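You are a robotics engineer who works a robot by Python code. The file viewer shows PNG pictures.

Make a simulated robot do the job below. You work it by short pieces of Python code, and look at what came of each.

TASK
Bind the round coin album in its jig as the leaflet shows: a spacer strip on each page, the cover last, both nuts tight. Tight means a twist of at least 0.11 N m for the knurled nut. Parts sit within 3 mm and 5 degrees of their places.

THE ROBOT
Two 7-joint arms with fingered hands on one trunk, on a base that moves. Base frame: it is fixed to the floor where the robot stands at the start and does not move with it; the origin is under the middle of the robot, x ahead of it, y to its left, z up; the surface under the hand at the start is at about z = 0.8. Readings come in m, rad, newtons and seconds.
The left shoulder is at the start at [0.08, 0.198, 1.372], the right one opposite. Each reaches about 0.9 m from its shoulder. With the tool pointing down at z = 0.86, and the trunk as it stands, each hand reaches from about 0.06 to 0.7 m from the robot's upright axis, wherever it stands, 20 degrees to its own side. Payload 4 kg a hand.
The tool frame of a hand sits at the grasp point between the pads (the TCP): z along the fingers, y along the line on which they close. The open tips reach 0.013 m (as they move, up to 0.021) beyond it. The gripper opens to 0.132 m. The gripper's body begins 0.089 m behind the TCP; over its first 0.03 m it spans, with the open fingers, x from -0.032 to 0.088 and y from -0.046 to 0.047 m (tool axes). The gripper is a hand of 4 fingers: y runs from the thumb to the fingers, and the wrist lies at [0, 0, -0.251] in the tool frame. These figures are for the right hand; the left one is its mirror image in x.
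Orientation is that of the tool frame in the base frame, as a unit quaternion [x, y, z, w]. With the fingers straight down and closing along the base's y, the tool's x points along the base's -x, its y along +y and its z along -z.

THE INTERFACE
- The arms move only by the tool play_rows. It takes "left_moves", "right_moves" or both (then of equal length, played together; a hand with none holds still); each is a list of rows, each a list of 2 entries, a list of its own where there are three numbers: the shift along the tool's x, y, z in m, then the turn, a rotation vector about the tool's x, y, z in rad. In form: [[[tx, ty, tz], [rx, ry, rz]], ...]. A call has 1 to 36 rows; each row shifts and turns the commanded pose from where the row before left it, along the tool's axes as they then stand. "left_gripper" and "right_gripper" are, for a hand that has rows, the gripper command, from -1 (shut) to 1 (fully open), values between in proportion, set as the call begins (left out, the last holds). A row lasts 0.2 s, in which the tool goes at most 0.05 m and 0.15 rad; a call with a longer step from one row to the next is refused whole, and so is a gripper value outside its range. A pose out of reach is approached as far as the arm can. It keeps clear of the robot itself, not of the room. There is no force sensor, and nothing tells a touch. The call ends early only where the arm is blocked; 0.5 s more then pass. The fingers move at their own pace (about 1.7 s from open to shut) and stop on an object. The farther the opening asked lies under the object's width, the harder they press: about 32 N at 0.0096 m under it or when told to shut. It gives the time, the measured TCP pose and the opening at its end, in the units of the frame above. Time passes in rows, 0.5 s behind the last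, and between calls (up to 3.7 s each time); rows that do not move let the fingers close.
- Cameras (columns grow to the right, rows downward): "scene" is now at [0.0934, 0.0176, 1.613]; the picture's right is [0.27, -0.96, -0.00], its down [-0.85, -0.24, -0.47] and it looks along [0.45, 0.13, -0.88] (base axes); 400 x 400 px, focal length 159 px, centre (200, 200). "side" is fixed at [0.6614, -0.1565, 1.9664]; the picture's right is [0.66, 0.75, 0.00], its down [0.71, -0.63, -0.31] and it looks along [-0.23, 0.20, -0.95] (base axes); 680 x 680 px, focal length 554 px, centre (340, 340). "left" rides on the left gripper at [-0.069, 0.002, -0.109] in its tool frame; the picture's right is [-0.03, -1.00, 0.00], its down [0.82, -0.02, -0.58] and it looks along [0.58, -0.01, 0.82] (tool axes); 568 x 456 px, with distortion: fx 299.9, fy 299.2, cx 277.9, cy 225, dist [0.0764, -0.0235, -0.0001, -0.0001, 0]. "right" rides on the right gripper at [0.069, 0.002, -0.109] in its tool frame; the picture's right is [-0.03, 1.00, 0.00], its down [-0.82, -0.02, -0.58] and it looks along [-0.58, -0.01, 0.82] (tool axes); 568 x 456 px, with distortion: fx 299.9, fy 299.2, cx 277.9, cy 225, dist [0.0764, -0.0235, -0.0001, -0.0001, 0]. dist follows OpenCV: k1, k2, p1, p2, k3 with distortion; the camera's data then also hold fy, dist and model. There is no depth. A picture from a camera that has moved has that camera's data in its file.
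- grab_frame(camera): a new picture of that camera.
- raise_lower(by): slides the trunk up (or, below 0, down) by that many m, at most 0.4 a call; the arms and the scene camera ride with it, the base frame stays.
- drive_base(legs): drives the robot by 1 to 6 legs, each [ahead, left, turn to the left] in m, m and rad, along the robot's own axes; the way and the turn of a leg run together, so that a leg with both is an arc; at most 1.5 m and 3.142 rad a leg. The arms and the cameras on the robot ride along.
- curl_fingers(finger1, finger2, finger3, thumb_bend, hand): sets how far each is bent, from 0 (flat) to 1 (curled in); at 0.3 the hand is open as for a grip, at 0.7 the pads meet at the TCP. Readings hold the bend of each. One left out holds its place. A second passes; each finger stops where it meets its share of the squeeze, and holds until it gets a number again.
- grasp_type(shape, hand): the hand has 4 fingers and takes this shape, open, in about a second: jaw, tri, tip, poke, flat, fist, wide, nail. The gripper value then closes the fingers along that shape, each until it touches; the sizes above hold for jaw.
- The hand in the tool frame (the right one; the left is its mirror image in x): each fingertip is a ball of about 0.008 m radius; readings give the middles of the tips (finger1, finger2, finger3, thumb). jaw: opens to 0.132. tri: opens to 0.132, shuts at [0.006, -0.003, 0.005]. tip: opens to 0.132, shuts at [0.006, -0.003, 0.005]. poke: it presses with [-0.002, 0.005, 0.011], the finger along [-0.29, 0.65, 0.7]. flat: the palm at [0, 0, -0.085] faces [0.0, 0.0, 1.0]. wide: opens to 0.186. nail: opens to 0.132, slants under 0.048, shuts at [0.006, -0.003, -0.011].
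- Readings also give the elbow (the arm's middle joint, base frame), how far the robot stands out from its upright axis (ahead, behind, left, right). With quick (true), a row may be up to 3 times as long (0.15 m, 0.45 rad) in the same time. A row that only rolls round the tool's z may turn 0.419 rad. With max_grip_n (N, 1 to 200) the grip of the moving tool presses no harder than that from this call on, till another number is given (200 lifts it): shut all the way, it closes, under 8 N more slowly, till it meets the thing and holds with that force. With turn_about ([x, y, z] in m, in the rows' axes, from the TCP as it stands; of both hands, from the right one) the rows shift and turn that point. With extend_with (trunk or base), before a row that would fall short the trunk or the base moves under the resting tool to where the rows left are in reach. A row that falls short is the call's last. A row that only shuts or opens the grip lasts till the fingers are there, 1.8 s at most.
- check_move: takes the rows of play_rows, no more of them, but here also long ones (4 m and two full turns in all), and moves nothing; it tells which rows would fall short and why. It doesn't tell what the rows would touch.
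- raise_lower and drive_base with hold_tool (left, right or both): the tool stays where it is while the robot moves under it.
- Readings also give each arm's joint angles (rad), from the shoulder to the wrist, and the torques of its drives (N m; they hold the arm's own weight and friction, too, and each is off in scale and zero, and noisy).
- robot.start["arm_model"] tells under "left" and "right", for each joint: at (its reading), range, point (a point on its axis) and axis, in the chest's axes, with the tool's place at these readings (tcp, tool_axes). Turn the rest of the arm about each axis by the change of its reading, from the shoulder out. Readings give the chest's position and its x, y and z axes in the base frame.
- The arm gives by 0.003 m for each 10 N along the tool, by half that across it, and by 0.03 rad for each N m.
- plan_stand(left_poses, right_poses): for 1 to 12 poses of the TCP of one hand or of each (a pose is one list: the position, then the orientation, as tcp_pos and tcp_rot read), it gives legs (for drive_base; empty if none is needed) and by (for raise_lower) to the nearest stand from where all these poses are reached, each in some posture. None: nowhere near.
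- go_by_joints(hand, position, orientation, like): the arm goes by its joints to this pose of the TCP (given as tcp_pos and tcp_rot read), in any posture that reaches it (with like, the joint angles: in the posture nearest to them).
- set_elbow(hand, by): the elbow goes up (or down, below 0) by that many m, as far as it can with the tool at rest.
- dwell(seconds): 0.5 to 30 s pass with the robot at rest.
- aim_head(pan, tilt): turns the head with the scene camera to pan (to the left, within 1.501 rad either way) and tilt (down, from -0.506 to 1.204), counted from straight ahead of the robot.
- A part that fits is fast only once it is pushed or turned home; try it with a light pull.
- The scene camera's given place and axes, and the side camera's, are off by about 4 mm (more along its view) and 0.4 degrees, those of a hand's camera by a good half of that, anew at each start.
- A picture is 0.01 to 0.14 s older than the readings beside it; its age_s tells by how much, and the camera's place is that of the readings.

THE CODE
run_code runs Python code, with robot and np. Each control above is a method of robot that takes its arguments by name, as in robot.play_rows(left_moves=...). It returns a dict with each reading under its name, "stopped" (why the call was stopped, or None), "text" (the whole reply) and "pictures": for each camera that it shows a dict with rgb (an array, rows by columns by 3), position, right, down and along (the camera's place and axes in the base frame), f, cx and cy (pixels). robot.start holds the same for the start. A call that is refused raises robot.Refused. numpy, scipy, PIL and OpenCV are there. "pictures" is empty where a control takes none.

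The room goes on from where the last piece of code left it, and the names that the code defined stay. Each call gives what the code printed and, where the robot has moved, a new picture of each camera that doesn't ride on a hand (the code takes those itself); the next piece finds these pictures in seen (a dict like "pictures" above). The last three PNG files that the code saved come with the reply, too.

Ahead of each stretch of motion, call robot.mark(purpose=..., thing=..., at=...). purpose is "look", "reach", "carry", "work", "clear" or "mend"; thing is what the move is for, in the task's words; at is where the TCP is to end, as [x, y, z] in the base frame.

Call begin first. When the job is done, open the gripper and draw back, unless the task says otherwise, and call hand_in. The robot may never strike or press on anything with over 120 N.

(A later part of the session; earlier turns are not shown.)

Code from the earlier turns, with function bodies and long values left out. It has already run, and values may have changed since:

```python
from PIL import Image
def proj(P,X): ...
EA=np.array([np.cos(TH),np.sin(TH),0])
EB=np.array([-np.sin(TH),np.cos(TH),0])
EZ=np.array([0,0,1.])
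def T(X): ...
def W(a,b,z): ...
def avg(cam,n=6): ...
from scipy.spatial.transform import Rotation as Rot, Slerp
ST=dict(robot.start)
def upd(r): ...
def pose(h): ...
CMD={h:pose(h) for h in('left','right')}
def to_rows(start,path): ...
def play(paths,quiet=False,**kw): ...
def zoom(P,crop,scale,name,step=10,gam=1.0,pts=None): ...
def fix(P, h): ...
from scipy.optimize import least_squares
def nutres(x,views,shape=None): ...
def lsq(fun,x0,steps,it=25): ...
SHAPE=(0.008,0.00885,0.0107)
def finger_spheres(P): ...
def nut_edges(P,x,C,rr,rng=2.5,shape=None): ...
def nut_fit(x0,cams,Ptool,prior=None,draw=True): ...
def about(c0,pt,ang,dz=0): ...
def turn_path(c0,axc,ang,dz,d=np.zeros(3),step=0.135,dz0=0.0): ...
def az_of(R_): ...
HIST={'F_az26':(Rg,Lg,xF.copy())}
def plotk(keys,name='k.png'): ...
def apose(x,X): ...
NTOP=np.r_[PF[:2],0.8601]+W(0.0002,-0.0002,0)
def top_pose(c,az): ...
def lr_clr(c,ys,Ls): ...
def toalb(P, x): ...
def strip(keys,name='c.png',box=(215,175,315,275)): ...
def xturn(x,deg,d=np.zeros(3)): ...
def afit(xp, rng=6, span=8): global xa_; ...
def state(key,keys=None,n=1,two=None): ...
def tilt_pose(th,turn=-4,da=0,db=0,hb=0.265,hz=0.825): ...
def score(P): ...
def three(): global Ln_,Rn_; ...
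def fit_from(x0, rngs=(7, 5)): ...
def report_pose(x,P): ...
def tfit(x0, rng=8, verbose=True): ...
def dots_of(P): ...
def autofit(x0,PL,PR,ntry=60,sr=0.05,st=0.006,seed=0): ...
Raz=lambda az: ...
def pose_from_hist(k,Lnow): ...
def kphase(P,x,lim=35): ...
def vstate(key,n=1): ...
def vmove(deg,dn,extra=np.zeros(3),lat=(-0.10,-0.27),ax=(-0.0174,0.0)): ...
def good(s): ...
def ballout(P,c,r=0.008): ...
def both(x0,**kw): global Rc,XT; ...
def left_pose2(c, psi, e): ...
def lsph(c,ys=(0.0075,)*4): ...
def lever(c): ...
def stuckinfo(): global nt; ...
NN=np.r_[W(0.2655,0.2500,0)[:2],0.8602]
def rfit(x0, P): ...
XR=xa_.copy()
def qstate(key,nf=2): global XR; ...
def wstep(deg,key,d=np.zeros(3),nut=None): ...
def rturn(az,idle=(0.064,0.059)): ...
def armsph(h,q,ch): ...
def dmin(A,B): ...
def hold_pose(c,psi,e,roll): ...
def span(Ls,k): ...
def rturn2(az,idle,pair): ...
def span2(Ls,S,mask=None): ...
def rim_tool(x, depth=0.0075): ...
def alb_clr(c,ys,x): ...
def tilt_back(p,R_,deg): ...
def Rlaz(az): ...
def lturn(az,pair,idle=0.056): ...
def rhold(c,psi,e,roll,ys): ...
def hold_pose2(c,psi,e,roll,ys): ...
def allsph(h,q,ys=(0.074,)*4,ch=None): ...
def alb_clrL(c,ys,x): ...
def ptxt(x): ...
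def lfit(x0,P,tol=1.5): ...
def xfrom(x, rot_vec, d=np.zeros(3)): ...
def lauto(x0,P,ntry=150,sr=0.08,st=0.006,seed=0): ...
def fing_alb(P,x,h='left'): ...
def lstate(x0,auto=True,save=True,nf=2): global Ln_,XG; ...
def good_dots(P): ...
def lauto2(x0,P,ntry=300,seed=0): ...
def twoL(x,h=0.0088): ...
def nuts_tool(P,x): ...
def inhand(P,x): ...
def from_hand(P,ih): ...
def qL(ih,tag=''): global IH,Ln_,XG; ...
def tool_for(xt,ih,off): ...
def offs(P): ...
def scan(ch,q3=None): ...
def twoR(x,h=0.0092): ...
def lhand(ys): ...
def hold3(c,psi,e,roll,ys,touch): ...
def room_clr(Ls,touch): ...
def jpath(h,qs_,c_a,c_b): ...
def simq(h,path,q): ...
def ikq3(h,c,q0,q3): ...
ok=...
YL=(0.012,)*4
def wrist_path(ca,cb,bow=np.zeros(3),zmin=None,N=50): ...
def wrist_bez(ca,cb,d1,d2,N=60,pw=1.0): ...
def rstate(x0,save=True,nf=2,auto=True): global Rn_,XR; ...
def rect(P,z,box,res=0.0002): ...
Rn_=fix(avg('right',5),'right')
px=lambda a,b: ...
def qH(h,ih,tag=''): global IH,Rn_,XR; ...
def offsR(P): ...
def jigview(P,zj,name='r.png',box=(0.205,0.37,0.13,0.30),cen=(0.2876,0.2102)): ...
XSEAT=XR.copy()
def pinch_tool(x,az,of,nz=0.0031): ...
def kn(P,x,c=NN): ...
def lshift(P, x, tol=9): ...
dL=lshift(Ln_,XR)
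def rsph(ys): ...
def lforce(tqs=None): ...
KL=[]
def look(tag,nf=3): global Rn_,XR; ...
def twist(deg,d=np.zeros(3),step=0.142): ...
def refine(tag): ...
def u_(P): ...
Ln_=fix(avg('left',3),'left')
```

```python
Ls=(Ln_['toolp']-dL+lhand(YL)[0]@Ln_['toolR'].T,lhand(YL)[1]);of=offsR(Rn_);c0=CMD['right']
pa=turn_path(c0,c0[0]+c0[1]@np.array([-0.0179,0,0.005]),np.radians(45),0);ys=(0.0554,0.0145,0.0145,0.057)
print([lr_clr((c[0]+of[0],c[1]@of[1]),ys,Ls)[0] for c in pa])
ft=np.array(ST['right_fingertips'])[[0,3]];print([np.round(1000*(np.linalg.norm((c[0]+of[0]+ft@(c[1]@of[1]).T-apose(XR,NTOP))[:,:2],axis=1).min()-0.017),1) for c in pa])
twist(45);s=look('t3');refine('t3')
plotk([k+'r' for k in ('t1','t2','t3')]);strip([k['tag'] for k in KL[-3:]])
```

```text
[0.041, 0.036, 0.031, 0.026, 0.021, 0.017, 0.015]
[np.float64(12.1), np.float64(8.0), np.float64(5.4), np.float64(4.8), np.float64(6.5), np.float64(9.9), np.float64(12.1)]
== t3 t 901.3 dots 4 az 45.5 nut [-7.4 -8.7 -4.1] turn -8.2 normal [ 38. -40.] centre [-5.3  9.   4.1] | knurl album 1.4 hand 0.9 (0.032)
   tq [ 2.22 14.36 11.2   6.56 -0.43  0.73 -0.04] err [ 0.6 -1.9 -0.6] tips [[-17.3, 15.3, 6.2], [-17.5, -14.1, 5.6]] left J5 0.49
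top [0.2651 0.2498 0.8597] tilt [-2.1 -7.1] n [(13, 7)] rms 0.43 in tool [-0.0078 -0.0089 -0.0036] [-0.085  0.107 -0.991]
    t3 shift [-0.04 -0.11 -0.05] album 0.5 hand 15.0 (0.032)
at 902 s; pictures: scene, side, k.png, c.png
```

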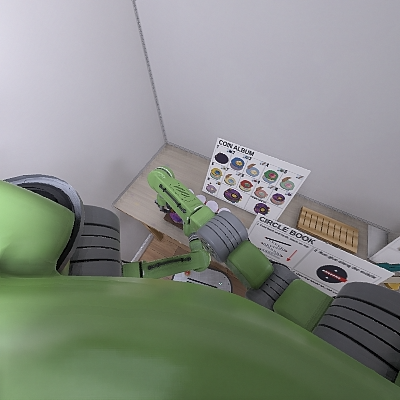

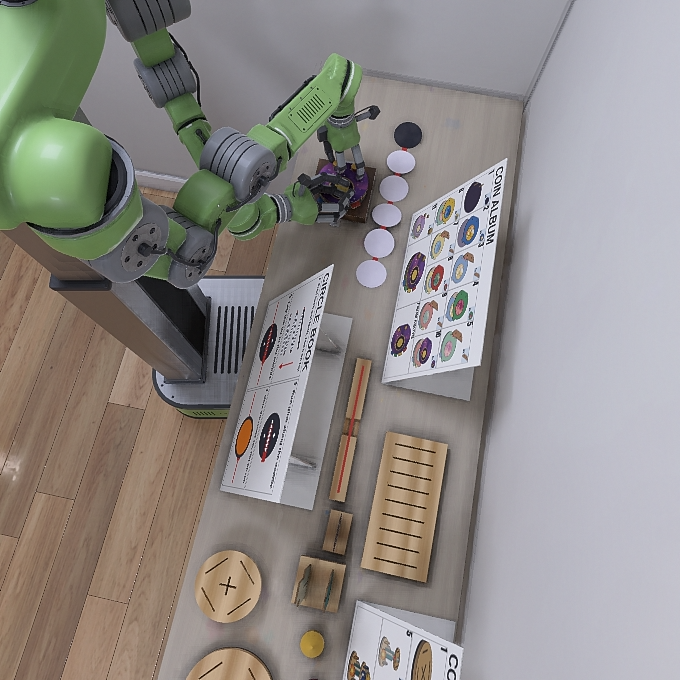

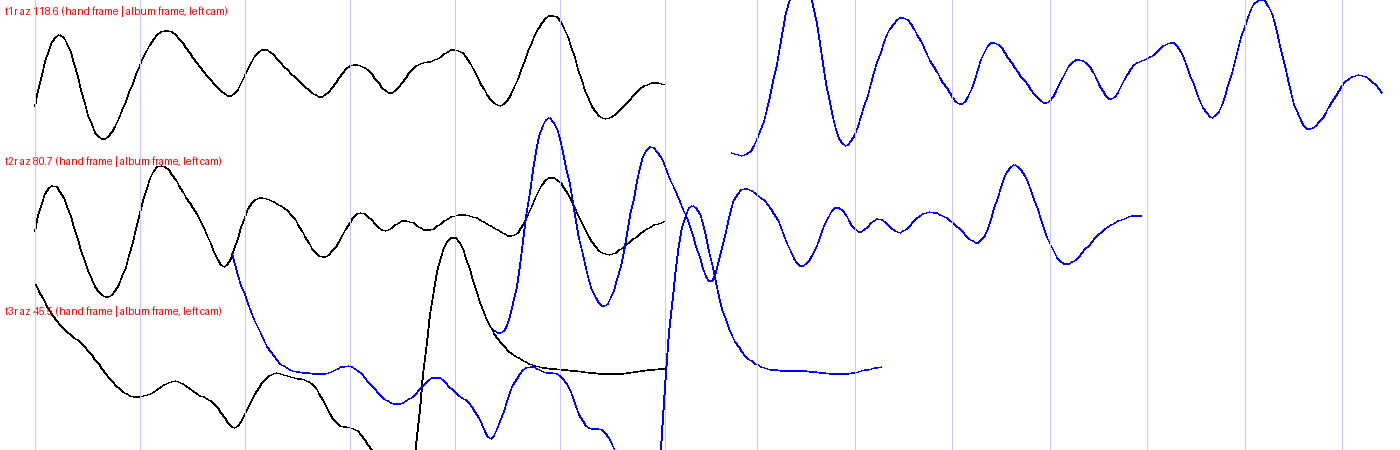

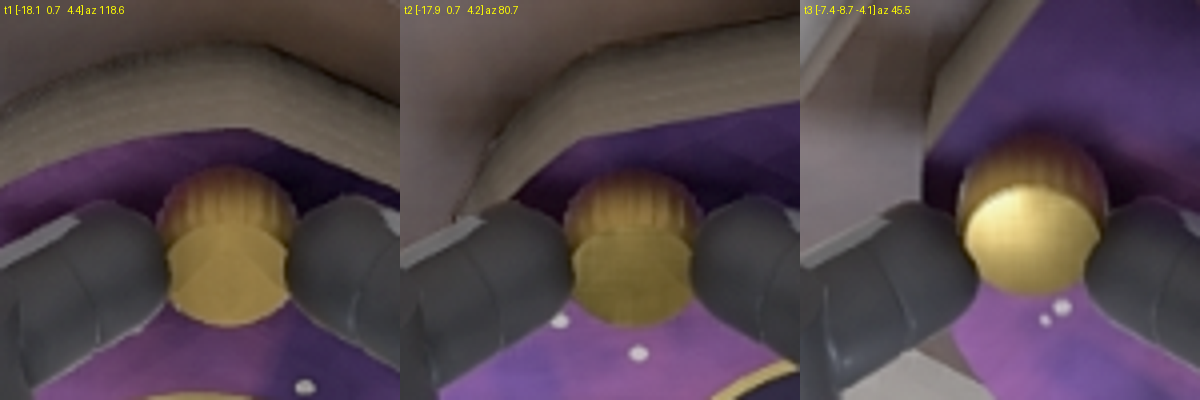

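```python
Pb=fix(robot.grab_frame(camera='right')['pictures']['right'],'right')
r=upd(robot.curl_fingers(finger2=0.63,finger3=0.63,hand='right'));print(ST['right_joint torques'],ST['left_joint torques'])
XR=XSEAT.copy();XR[6:]=0
rstate([XR,xfrom(XR,-EZ*0.06)],nf=3);print(az_of(Rn_['toolR']))
Image.fromarray(np.hstack([Pb['rgb'][100:380,130:440],Rn_['rgb'][100:380,130:440]])).resize((1240,560),Image.BICUBIC).save('c.png')
Ln_=fix(avg('left',3),'left');zoom(Ln_,(20,80,400,340),3,'l.png',gam=0.7);lshift(Ln_,XSEAT)
```

```text
[0.66, 14.64, 11.88, 6.45, 0.17, 0.01, -0.02] [0.6, -1.9, 5.31, 3.31, 0.53, 0.03, 0.0]
matched 6 of 40
dots 6 rms 0.35
centre [0.291  0.2129 0.8464] normal [ 18. -12.] turn -1.7
tips in album frame (a,b,z,r) [[35.8, 17.2, 8.1, 39.7], [-14.7, 22.0, 7.0, 26.5], [-39.2, 53.1, 6.9, 66.0], [-35.0, 104.3, 7.3, 110.0]] z [0.8541 0.854  0.8547 0.8555]
nuts [[-12.3, 1.4, 1.0], [21.6, 29.1, 2.6]] normal in tool [34. 13.] hand err [ 3.  -2.2 -2.7] tips [[18.3, 55.4, 6.0], [-17.9, 19.8, 5.4], [-17.4, -19.8, 5.0], [18.2, -56.9, 5.4]]
37.2876994766592
left sees the album shifted by [-0.1 -3.5 -2.1] dots [10, 12] sd [0.9 2.5 3.5]
at 911 s; pictures: scene, side, r.png, c.png, l.png
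```

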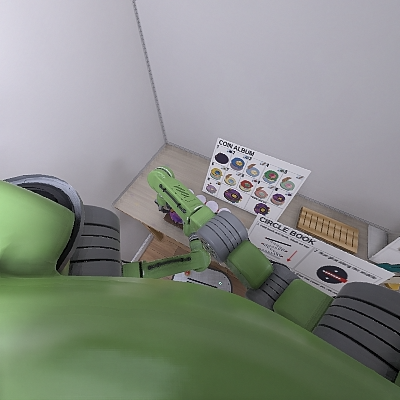

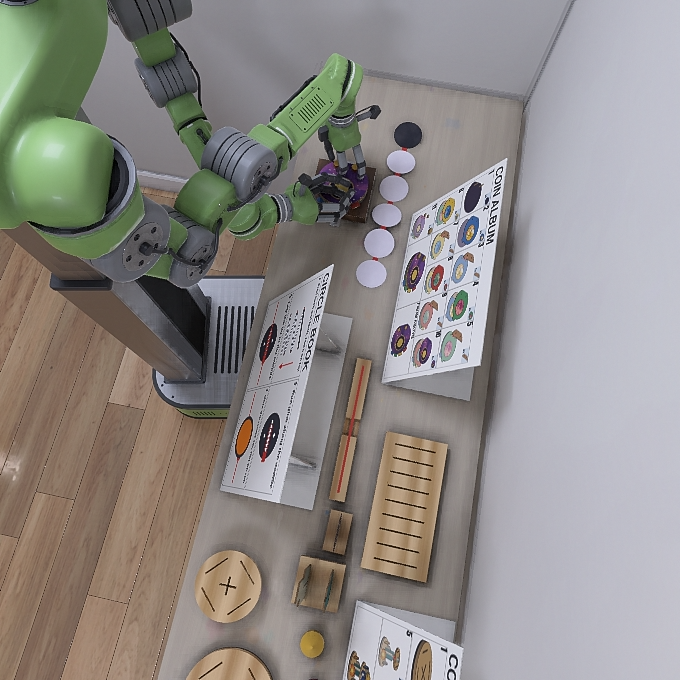

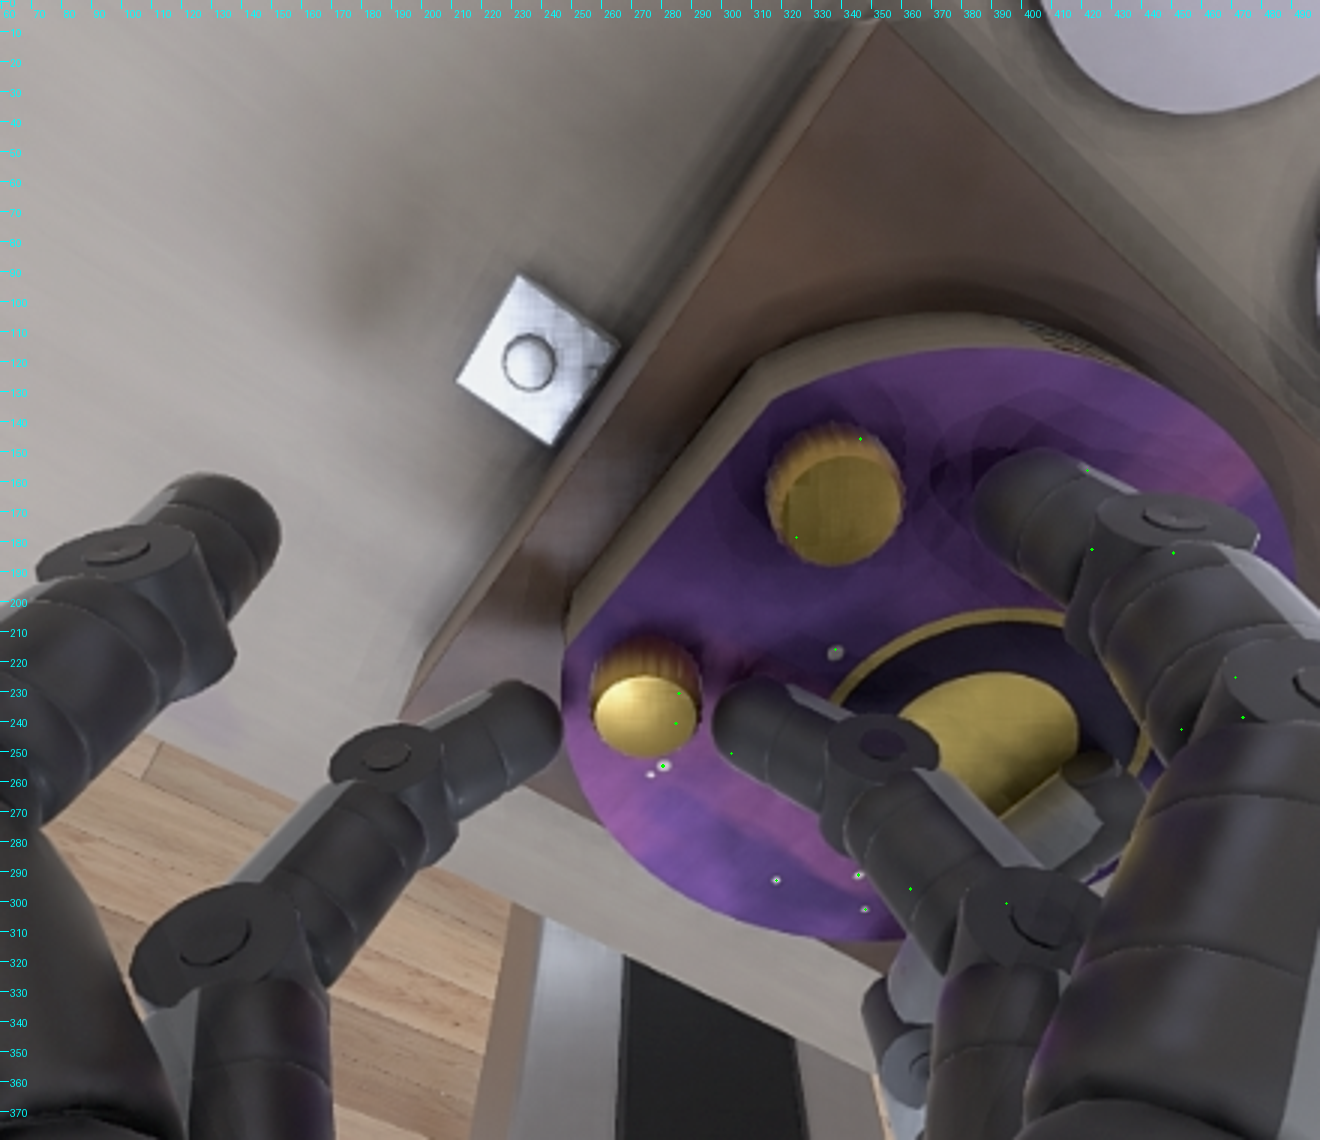

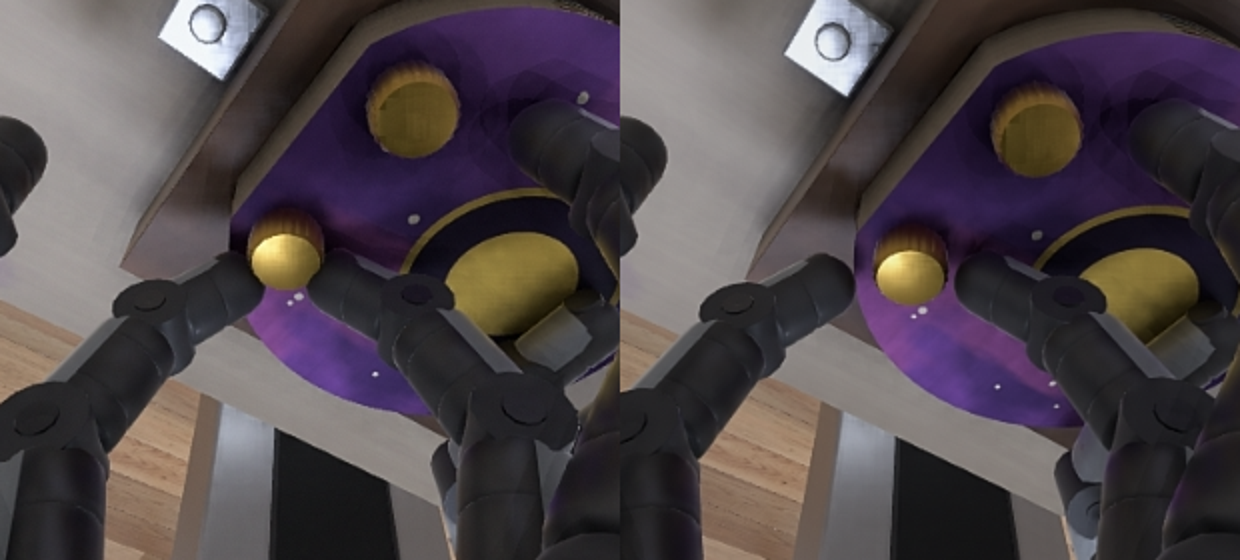

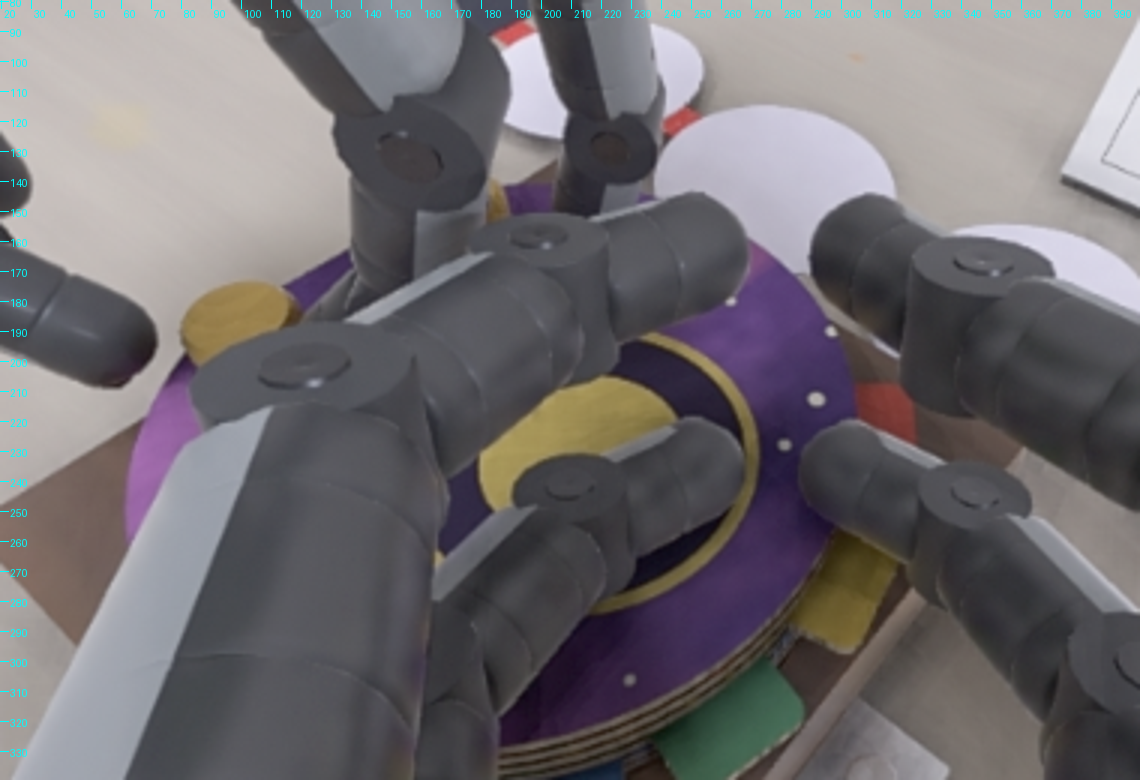

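```python
def handcam(P):
    # the picture in a frame where the tool stands upright at az 0 with its pinch over NN
    R0=top_pose(np.zeros(3),0)[1];p0=NN-R0@np.array([-0.0179,0,0.004]);M=R0@P['toolR'].T;Q=dict(P)
    Q['position']=p0+M@(P['position']-P['toolp'])
    for k in('right','down','along'):Q[k]=M@P[k]
    Q['toolp']=p0;Q['toolR']=R0;return Q
def inphase(P,z=0.004,tag=None,guess=None):
    Q=handcam(P);im=Q['rgb'].astype(float)
    m=(im[...,0]>im[...,2]*1.45)&(im[...,1]>im[...,2]*1.3)&(im[...,1]>60);m[:205]=False;m[275:]=False;m[:,:240]=False;m[:,305:]=False
    vv,uu=np.nonzero(m);vb=np.percentile(vv,99.5);uc=np.median(uu[(vv>vb-8)])
    # far edge of the top face gives x at the assumed height
    f=least_squares(lambda y:proj(Q,Q['toolp']+Q['toolR']@np.array([y[0]-0.0082,y[1],z]))-[uc,vb],[-0.018,0],x_scale=0.001)
    x0=np.r_[Q['toolp']+Q['toolR']@np.array([f.x[0],f.x[1],z]),0,0]
    C,rr=finger_spheres(Q);x=x0.copy()
    for rng in(3.0,2.0,1.5):
        vs=[nut_edges(Q,x,C,rr,rng)]
        def fun(y):
            e=nutres(y,vs,SHAPE);e=np.sign(e)*np.sqrt(2*0.16*(np.sqrt(1+e*e/0.16)-1));return np.r_[e,(y-x0)/np.array([.004,.004,.0005,.01,.01])]
        x,e,sd=lsq(fun,x,np.array([1e-4]*3+[5e-3]*2),it=10)
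    ph,am=kphase(Q,x);nt=1000*(x[:3]-Q['toolp'])@Q['toolR'];print('  in hand',tag,np.round(nt,2),'rms %.2f'%e.std(),'n',len(e)-5,'knurl %.1f (%.3f)'%(ph,am))
    if tag: HIST[tag+'h']=(Q,Q,x)
    return ph,nt
for t_,z in (('p1',.005),('t1',.0044),('t2',.0042),('t3',.003)): inphase(HIST[t_][0],z,t_)
inphase(Pb,.003,'t3b');inphase(Rn_,.002,'o3')
ks=[k+'h' for k in('p1','t1','t2','t3','t3b','o3')];plotk(ks);strip(ks)
```

```text
in hand p1 [-29.21 -15.93   5.05] rms 0.39 n 9 knurl 3.9 (0.003)
  in hand t1 [-31.57  -4.59   4.32] rms 0.37 n 13 knurl 1.5 (0.043)
  in hand t2 [-30.25  13.88   4.25] rms 0.40 n 9 knurl 12.1 (0.003)
  in hand t3 [-12.49   0.72   3.08] rms 0.27 n 44 knurl 6.9 (0.027)
  in hand t3b [-9.96  0.67  3.08] rms 0.26 n 48 knurl 7.6 (0.032)
  in hand o3 [-13.86   1.78   2.01] rms 0.27 n 50 knurl 7.1 (0.047)
at 911 s; pictures: k.png, c.png
```

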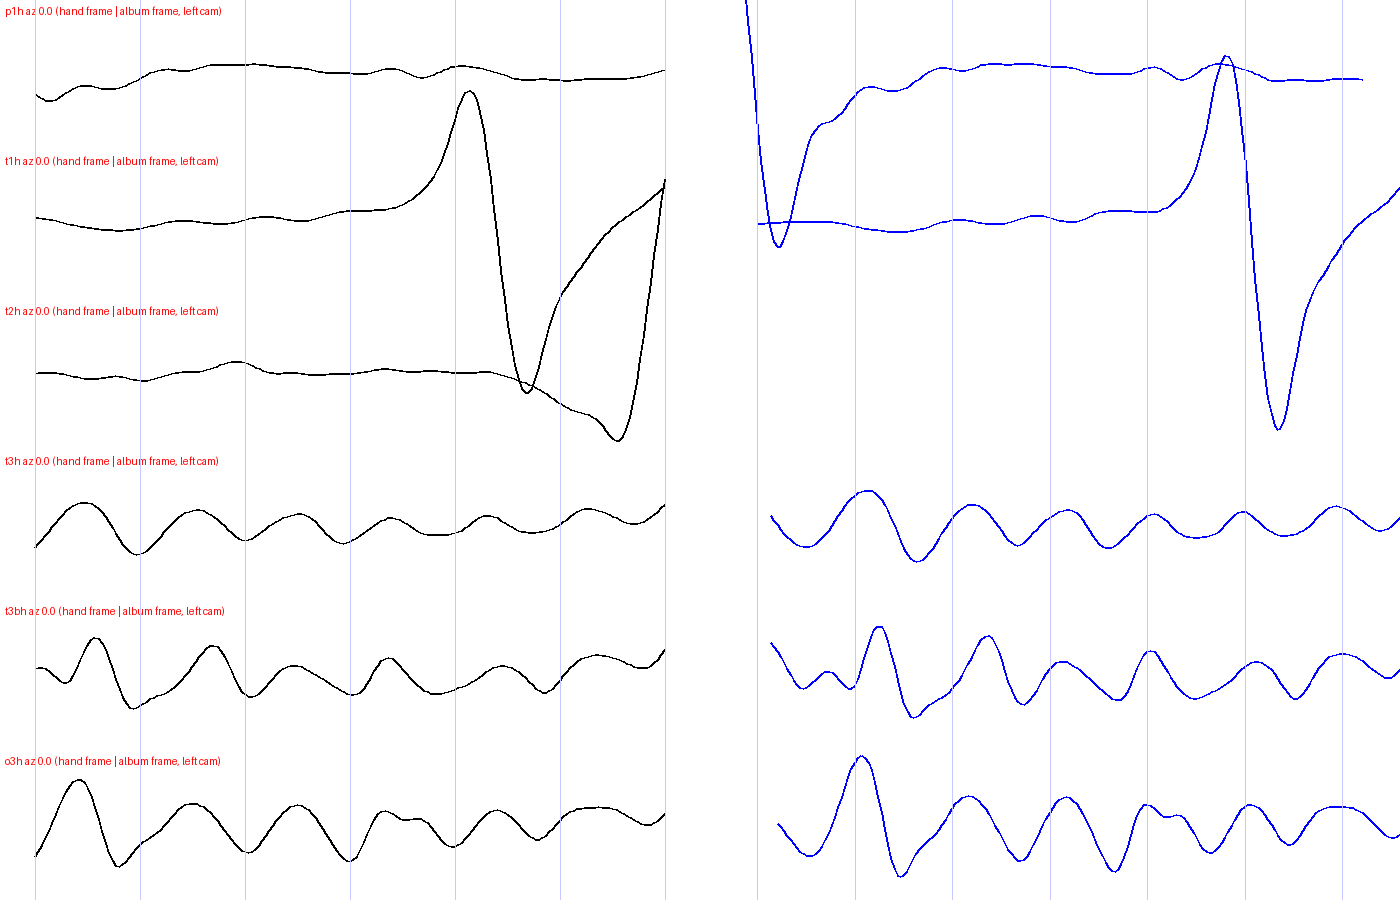

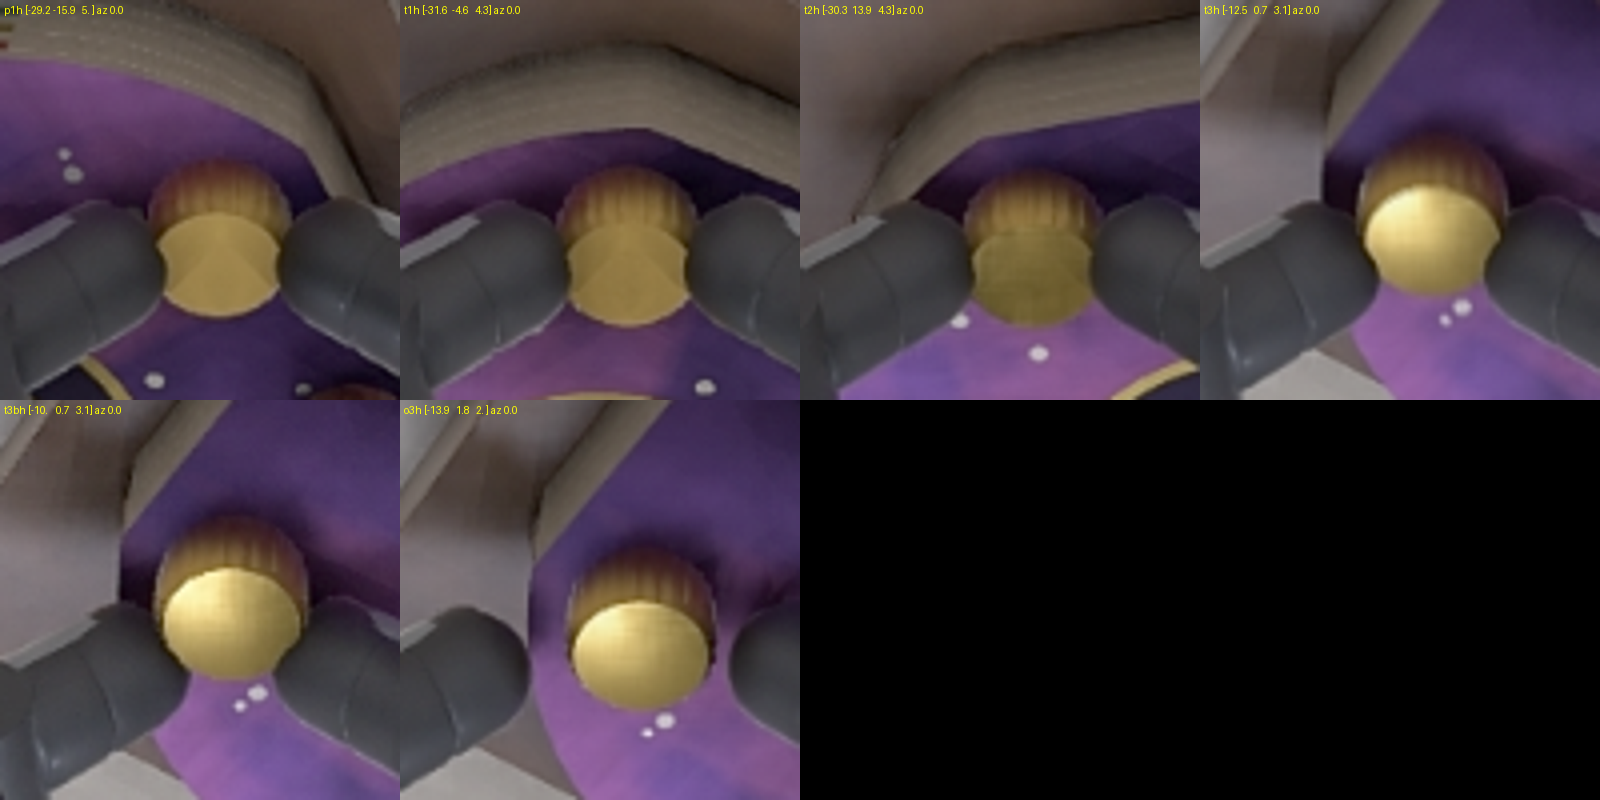

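```python
NN=W(0.2653,0.2494,0.8602)
c0=CMD['right'];nt=np.array([-0.0135,0.0017,0.0018]);axc=c0[0]+c0[1]@nt
d=c0[1]@(nt-np.array([-0.0179,0,0.0032]));print(T(d))
pa=turn_path(c0,axc,np.radians(-100),0,step=0.145);pa=[(p+R_@c0[1].T@d*min(1,(i+1)/2),R_) for i,(p,R_) in enumerate(pa)]
of=offsR(Rn_);ft=np.array(ST['right_fingertips'])[[0,3]];print(len(pa),[np.round(1000*(np.linalg.norm((c[0]+of[0]+ft@(c[1]@of[1]).T-apose(XR,NTOP))[:,:2],axis=1).min()-0.017),1) for c in pa[:7]])
ck=robot.check_move(right_moves=to_rows(c0,pa))['text'];assert ck.startswith('every'),ck
robot.mark(purpose='reach',thing='second knurled nut (hand back for the next twist)',at=[float(v) for v in pa[-1][0]])
r=play({'right':pa});lforce()
rstate([XR,xfrom(XSEAT,-EZ*0.045)],nf=5);s=look('o4',5);inph=lambda tag:refine(tag);refine('o4')
```

```text
[0.0045 0.0013 0.0014]
14 [np.float64(7.9), np.float64(5.7), np.float64(4.7), np.float64(6.0), np.float64(9.3), np.float64(13.9), np.float64(19.3)]
left tab [0.3041 0.1638 0.8728] err mm [-1.6 -0.8  2.6] mrad [-3. -7. -2.] w 0.0084 q [-1.04 -1.    1.05  1.18  1.35  1.68 -0.22] clr (0.05, 'table', 4)
right tab [0.2574 0.2601 0.8635] err mm [ 3.3 -3.1 -1.7] mrad [-17.  -8.  10.] w 0.097 q [-1.02  0.32  0.96  0.22  0.56 -1.8   0.96] clr (0.108, 'table', 4)
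t 918.0 chest [-0.042  -0.0585  1.3441]
left presses [-1.1 -0.3 -6.2] dtq [ 0.04 -1.35 -2.36 -1.86  1.53  0.41  0.04] tips [[-18.4, 11.5, 5.1], [17.9, 11.5, 4.7], [18.3, -11.3, 4.1], [-19.7, -11.5, 5.6]]
matched 8 of 30
dots 8 rms 0.18
centre [0.2886 0.209  0.8461] normal [3. 4.] turn -1.9
tips in album frame (a,b,z,r) [[-11.6, 104.5, 9.9, 105.1], [-7.9, 53.8, 9.9, 54.4], [-34.3, 24.4, 9.7, 42.1], [-85.0, 20.8, 9.1, 87.5]] z [0.8556 0.8558 0.8559 0.8554]
nuts [[-16.7, -0.6, 3.6], [-49.5, 28.6, 4.0]] normal in tool [ 4. 13.] hand err [ 3.3 -3.1 -1.7] tips [[18.3, 55.4, 6.0], [-17.9, 19.8, 5.4], [-17.4, -19.8, 5.0], [18.3, -55.9, 5.3]]
== o4 t 918.0 dots 8 az 138.7 nut [-16.7  -0.7   3.6] turn -1.8 normal [3. 4.] centre [ 1.1 -1.2 -2.7] | knurl album 10.6 hand 6.9 (0.040)
   tq [ 1.09 14.95 12.16  6.55  0.04 -0.07  0.05] err [ 3.3 -3.1 -1.7] tips [[-17.9, 19.8, 5.4], [-17.4, -19.8, 5.0]] left J5 0.54
top [0.2654 0.2496 0.8604] tilt [-0.1  0. ] n [(40, 18)] rms 0.19 in tool [-0.0167 -0.0005  0.0035] [ 0.006  0.012 -1.   ]
    o4 shift [-0.06  0.17 -0.04] album 11.9 hand 8.2 (0.040)
at 923 s; pictures: scene, side, r.png
```

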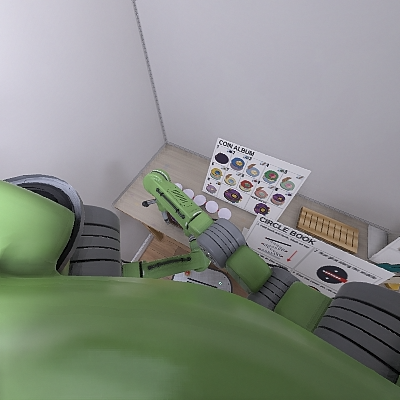

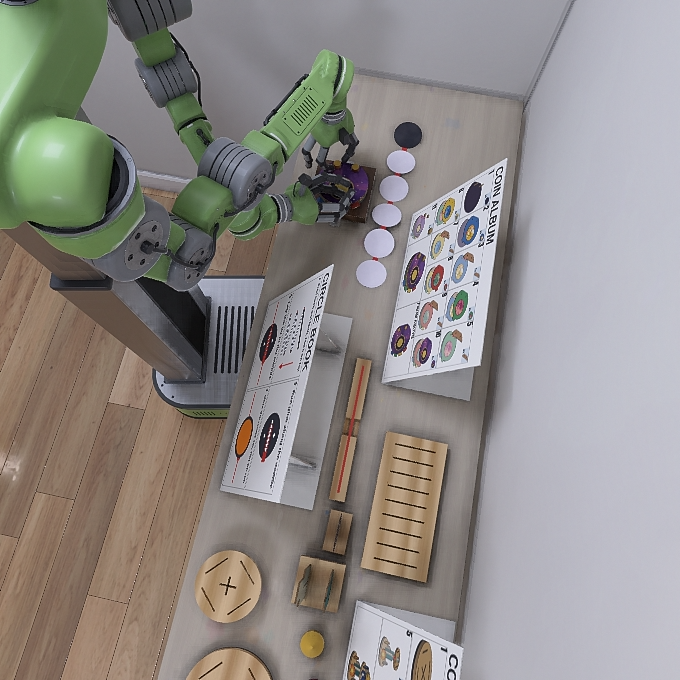

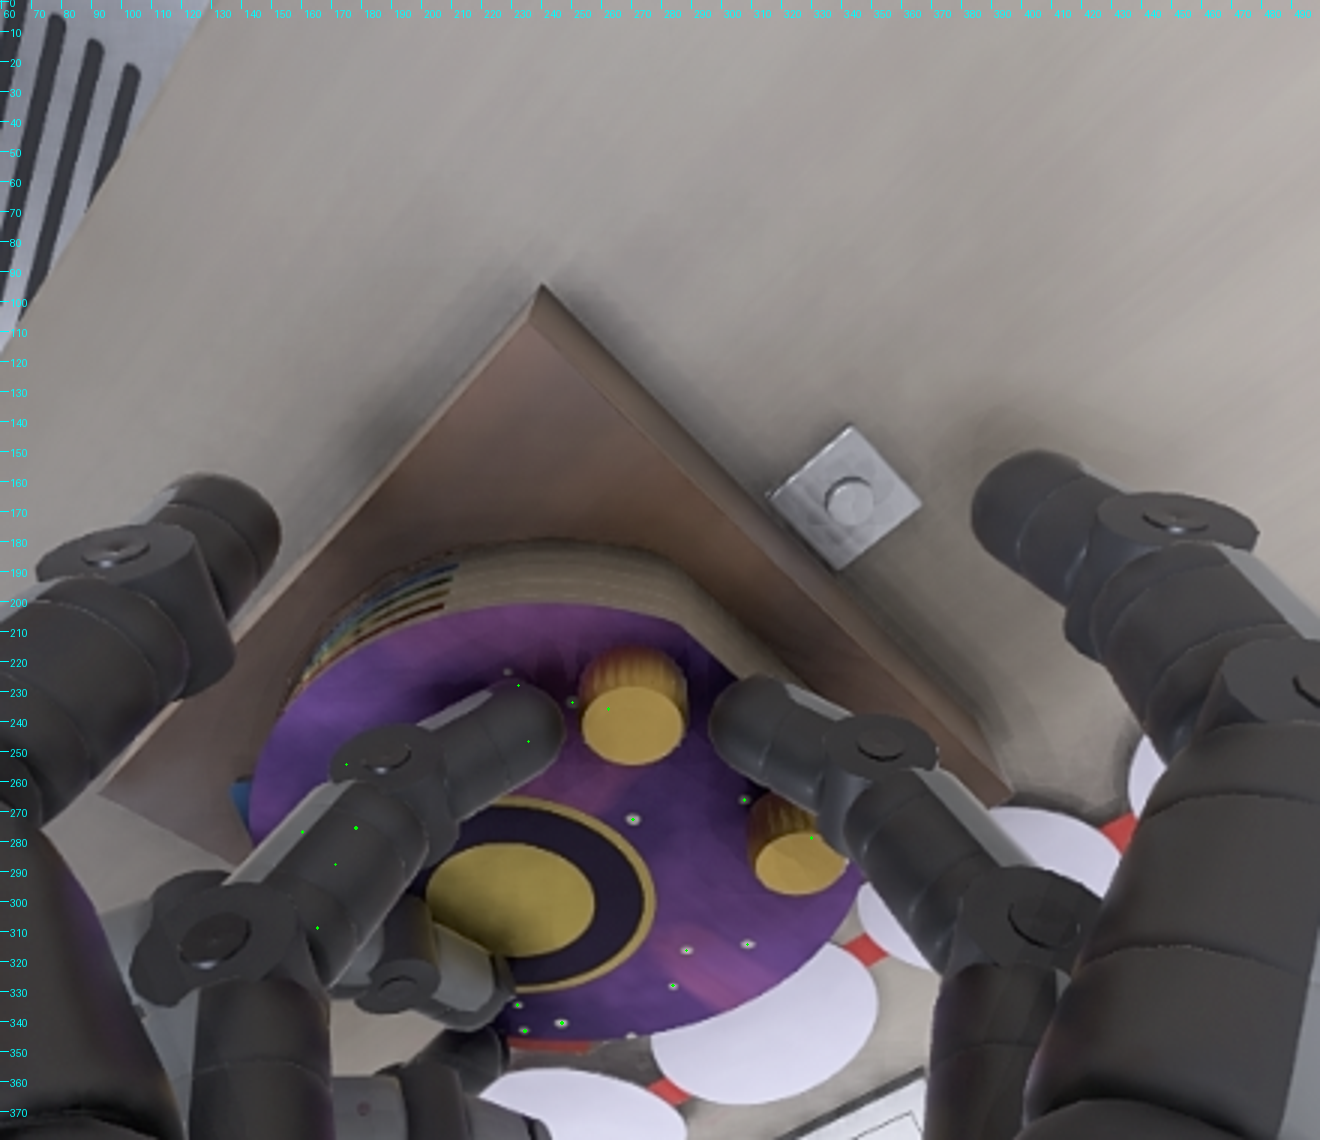

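```python
def nudge(s,target=(-17.9,0,2.4)):
    c0=CMD['right'];dv=(s['nut']-np.array(target))*1e-3;pa=[(c0[0]+c0[1]@dv*k,c0[1]) for k in (0.6,1.0)]
    r=play({'right':pa},quiet=True);assert not r['stopped']
nudge(s,(-17.8,-0.3,2.5));s=look('o5',4);ph5=refine('o5')
assert abs(s['nut'][0]+17.9)<0.9 and 1.6<s['nut'][2]<3.3 and abs(s['nut'][1])<1.2,'recentre'
robot.mark(purpose='work',thing='second knurled nut',at=[float(v) for v in CMD['right'][0]])
r=upd(robot.curl_fingers(finger2=0.696,finger3=0.696,hand='right'))
s=look('p5',1)
ok=s['n']>=6 and abs(s['nut'][0]+17.9)<1.6 and s['nut'][2]<6.3
if ok:
    twist(22,step=0.1);s=look('t5',1)
r=upd(robot.curl_fingers(finger2=0.635,finger3=0.635,hand='right'))
s=look('o6',4)
ks=['o5','p5']+(['t5'] if ok else [])+['o6']
for k in ks[1:]: refine(k)
plotk([k+'r' for k in ks]);strip(ks)
```

```text
== o5 t 927.1 dots 8 az 138.7 nut [-17.6  -0.4   3.4] turn -1.8 normal [1. 4.] centre [ 1.  -0.5 -2.1] | knurl album 10.9 hand 7.2 (0.026)
   tq [ 1.05 14.97 12.63  6.76 -0.04 -0.07  0.  ] err [ 2.7 -2.2 -1.3] tips [[-17.9, 19.8, 5.4], [-17.4, -19.8, 5.0]] left J5 0.44
top [0.2652 0.2497 0.8609] tilt [-0.2  0.1] n [(40, 17)] rms 0.18 in tool [-0.0173 -0.0002  0.0027] [ 0.01   0.011 -1.   ]
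    o5 shift [-0.16  0.15 -0.12] album 11.9 hand 8.2 (0.028)
Traceback (most recent call last):
  File "code484", line 5, in <module>
    assert abs(s['nut'][0]+17.9)<0.9 and 1.6<s['nut'][2]<3.3 and abs(s['nut'][1])<1.2,'recentre'
           ^^^^^^^^^^^^^^^^^^^^^^^^^^^^^^^^^^^^^^^^^^^^^^^^^^^^^^^^^^^^^^^^^^^^^^^^^^
AssertionError: recentre
at 928 s; pictures: scene, side
```

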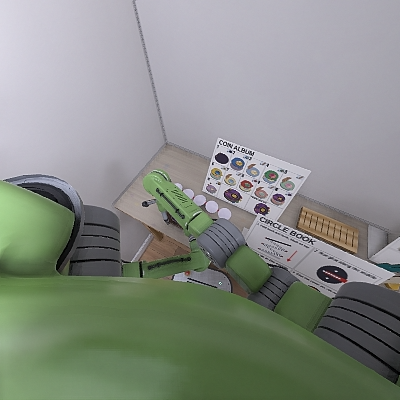

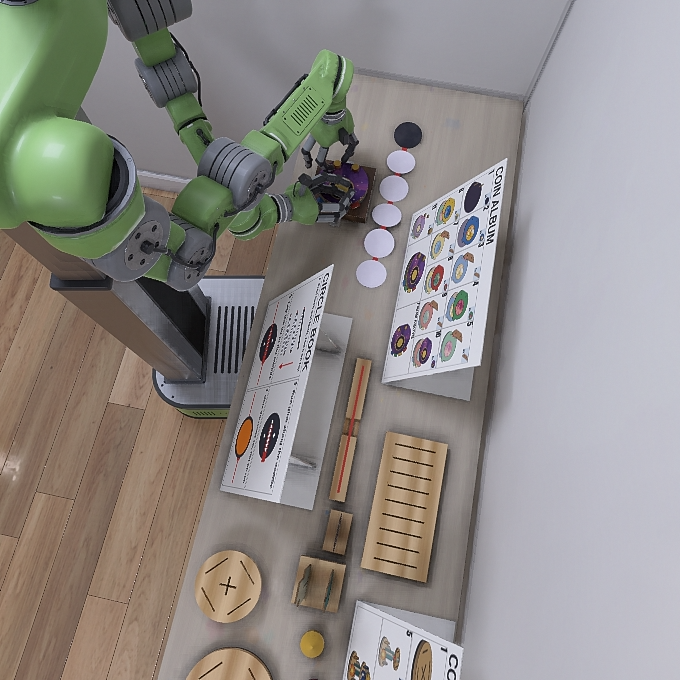

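```python
c0=CMD['right'];r=play({'right':[(c0[0]-EZ*0.0007,c0[1])]},quiet=True)
robot.mark(purpose='work',thing='second knurled nut',at=[float(v) for v in CMD['right'][0]])
r=upd(robot.curl_fingers(finger2=0.696,finger3=0.696,hand='right'))
s=look('p5',1)
ok=s['n']>=6 and abs(s['nut'][0]+17.9)<1.6 and s['nut'][2]<6.3
if ok:
    twist(22,step=0.1);s=look('t5',1)
r=upd(robot.curl_fingers(finger2=0.635,finger3=0.635,hand='right'))
s=look('o6',4)
ks=['o5','p5']+(['t5'] if ok else [])+['o6']
for k in ks[1:]: refine(k)
plotk([k+'r' for k in ks]);strip(ks)
```

```text
== p5 t 933.6 dots 10 az 138.6 nut [-18.9  -1.1   8.7] turn -1.8 normal [4. 5.] centre [-0.1 -0.4 -1.2] | knurl album 5.3 hand 1.8 (0.020)
   tq [ 1.37  9.31  7.19  3.58  0.12  0.19 -0.04] err [1.3 0.7 4.3] tips [[-17.9, 12.8, 6.5], [-18.1, -13.7, 6.0]] left J5 0.42
== o6 t 934.9 dots 8 az 138.7 nut [-17.7  -0.3   2.8] turn -1.6 normal [2. 5.] centre [ 1.1  0.1 -2. ] | knurl album 4.7 hand 1.0 (0.018)
   tq [ 1.54 13.83 11.78  6.59  0.18  0.   -0.06] err [ 3.2 -3.1 -0.7] tips [[-17.7, 18.9, 4.5], [-17.8, -19.1, 4.9]] left J5 0.46
top [0.2656 0.2493 0.8602] tilt [ 0.2 -0.1] n [(25, 18)] rms 0.23 in tool [-0.0191 -0.001   0.0087] [-0.001  0.02  -1.   ]
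    p5 shift [-0.17  0.09 -0.13] album 5.7 hand 2.2 (0.021)
top [0.2654 0.2496 0.8605] tilt [-0.1  0.2] n [(41, 18)] rms 0.19 in tool [-0.0177 -0.      0.0024] [ 0.01   0.013 -1.   ]
    o6 shift [-0.16  0.2  -0.12] album 5.9 hand 2.2 (0.018)
at 936 s; pictures: scene, side, k.png, c.png
```

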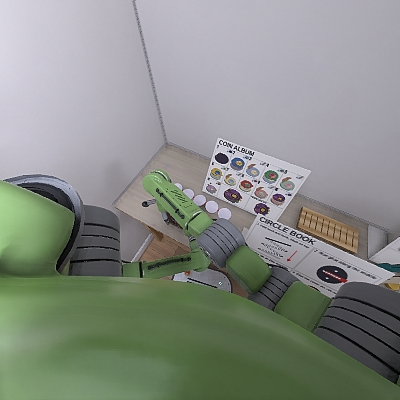

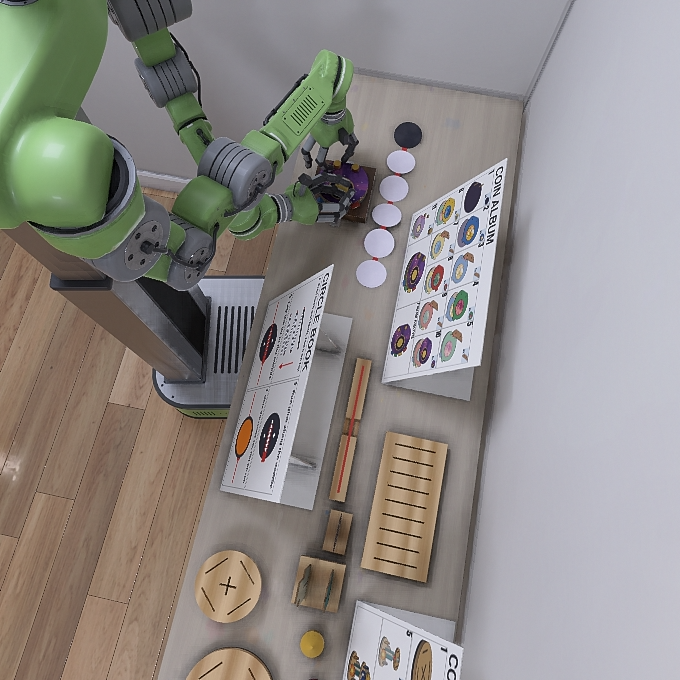

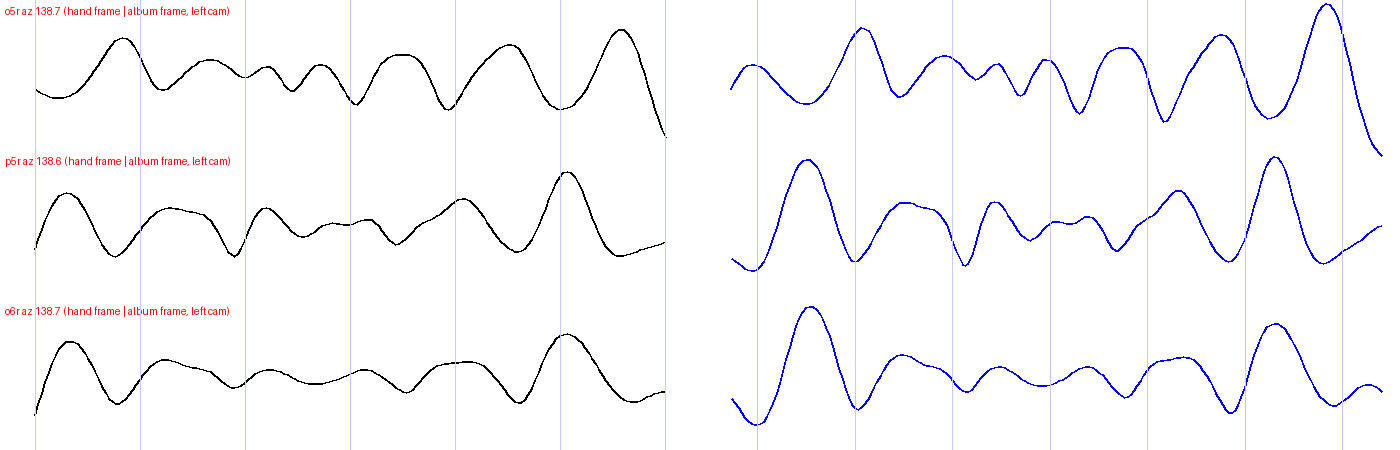

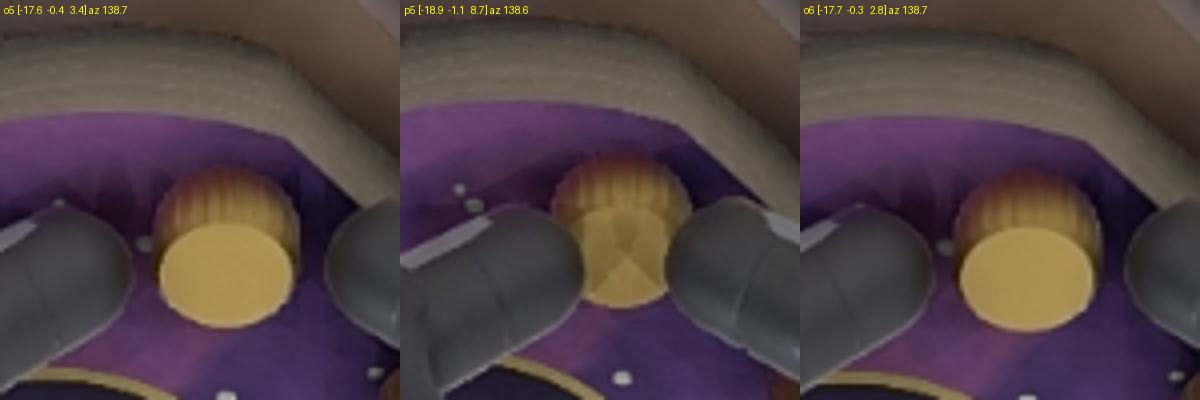

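```python
def brisk(deg,dz=-0.003,step=0.27,back=True,pre=1):
    c0=CMD['right'];axc=c0[0]+c0[1]@np.array([-0.0179,0,0.005]);n=int(np.ceil(np.radians(abs(deg))/step))
    pa=[(c0[0]+EZ*dz*(i+1)/pre,c0[1]) for i in range(pre)]+[about(c0,axc,np.radians(deg)*(i+1)/n,dz) for i in range(n)]
    if back: pa.append(about(c0,axc,np.radians(deg),0))
    robot.mark(purpose='work',thing='second knurled nut',at=[float(v) for v in pa[-1][0]])
    r=play({'right':pa},quiet=True,quick=True);assert not r['stopped'];return r
robot.mark(purpose='work',thing='second knurled nut',at=[float(v) for v in CMD['right'][0]])
r=upd(robot.curl_fingers(finger2=0.692,finger3=0.692,hand='right'))
P7=fix(robot.grab_frame(camera='right')['pictures']['right'],'right');T7=list(ST['right_joint torques']);F7=np.array(ST['right_fingertips'])
brisk(37,back=False)
P8=fix(robot.grab_frame(camera='right')['pictures']['right'],'right');T8=list(ST['right_joint torques']);F8=np.array(ST['right_fingertips']);E8=T(pose('right')[0]-CMD['right'][0])
c0=CMD['right'];r=play({'right':[(c0[0]+EZ*0.003,c0[1])]},quiet=True)
r=upd(robot.curl_fingers(finger2=0.635,finger3=0.635,hand='right'))
def lookP(P,tag):
    global XR
    x,n=rfit(XR,P);XR=x;nut=1000*(apose(x,NN)-P['toolp'])@P['toolR'];Pg=toalb(P,x);HIST[tag]=(Pg,Pg,np.r_[NN,0,0]);Ra=Rot.from_rotvec(x[:3]).as_matrix()
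    print('--',tag,'dots',n,'az %.1f'%az_of(Pg['toolR']),'nut',np.round(nut,1),'turn %.1f'%np.degrees(np.arctan2((Ra@EA)@EB,(Ra@EA)@EA)),'normal',np.round(1000*T(Ra@EZ)[:2]));return refine(tag)
lookP(P7,'p7');print(T7,np.round(1000*F7[1:3],1).tolist());lookP(P8,'t8');print(T8,np.round(1000*F8[1:3],1).tolist(),np.round(1000*E8,1))
s=look('o8',4);refine('o8')
ks=['o6','p7','t8','o8'];plotk([k+'r' for k in ks]);strip(ks)
```

```text
-- p7 dots 10 az 138.6 nut [-18.7  -1.1   8.7] turn -1.7 normal [4. 5.]
top [0.2655 0.2493 0.8603] tilt [ 0.4 -0.1] n [(23, 17)] rms 0.22 in tool [-0.019  -0.001   0.0086] [-0.006  0.023 -1.   ]
    p7 shift [-0.17  0.09 -0.13] album 6.2 hand 2.6 (0.022)
[1.3, 9.15, 7.14, 3.32, 0.07, 0.19, -0.05] [[-18.7, 11.1, 6.2], [-16.9, -12.5, 4.8]]
-- t8 dots 9 az 101.7 nut [-18.4  -0.2   2.8] turn -1.8 normal [3. 0.]
top [0.2656 0.249  0.8597] tilt [ 0.5 -0.5] n [(31, 16)] rms 0.20 in tool [-0.0188 -0.      0.0033] [ 0.005  0.019 -1.   ]
    t8 shift [-0.01  0.19  0.  ] album 7.4 hand 10.6 (0.057)
[1.12, 10.25, 8.02, 3.85, 0.24, -0.03, 0.0] [[-18.1, 12.6, 6.1], [-18.4, -13.6, 5.9]] [ 1.4 -0.7  1.3]
== o8 t 940.8 dots 9 az 101.8 nut [-16.9   1.3   1.8] turn -1.8 normal [ 5. -0.] centre [ 1.6  0.3 -2.5] | knurl album 5.4 hand 8.6 (0.033)
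   tq [ 0.75 14.39 12.02  6.49  0.18  0.1  -0.03] err [ 1.4 -2.9 -1.4] tips [[-17.7, 19.1, 5.6], [-17.9, -19.6, 5.0]] left J5 0.43
top [0.2654 0.249  0.8596] tilt [-0.4  0.1] n [(34, 15)] rms 0.20 in tool [-0.0173  0.0013  0.0024] [ 0.016  0.003 -1.   ]
    o8 shift [-0.01  0.03 -0.01] album 5.6 hand 8.8 (0.033)
at 942 s; pictures: scene, side, k.png, c.png
```

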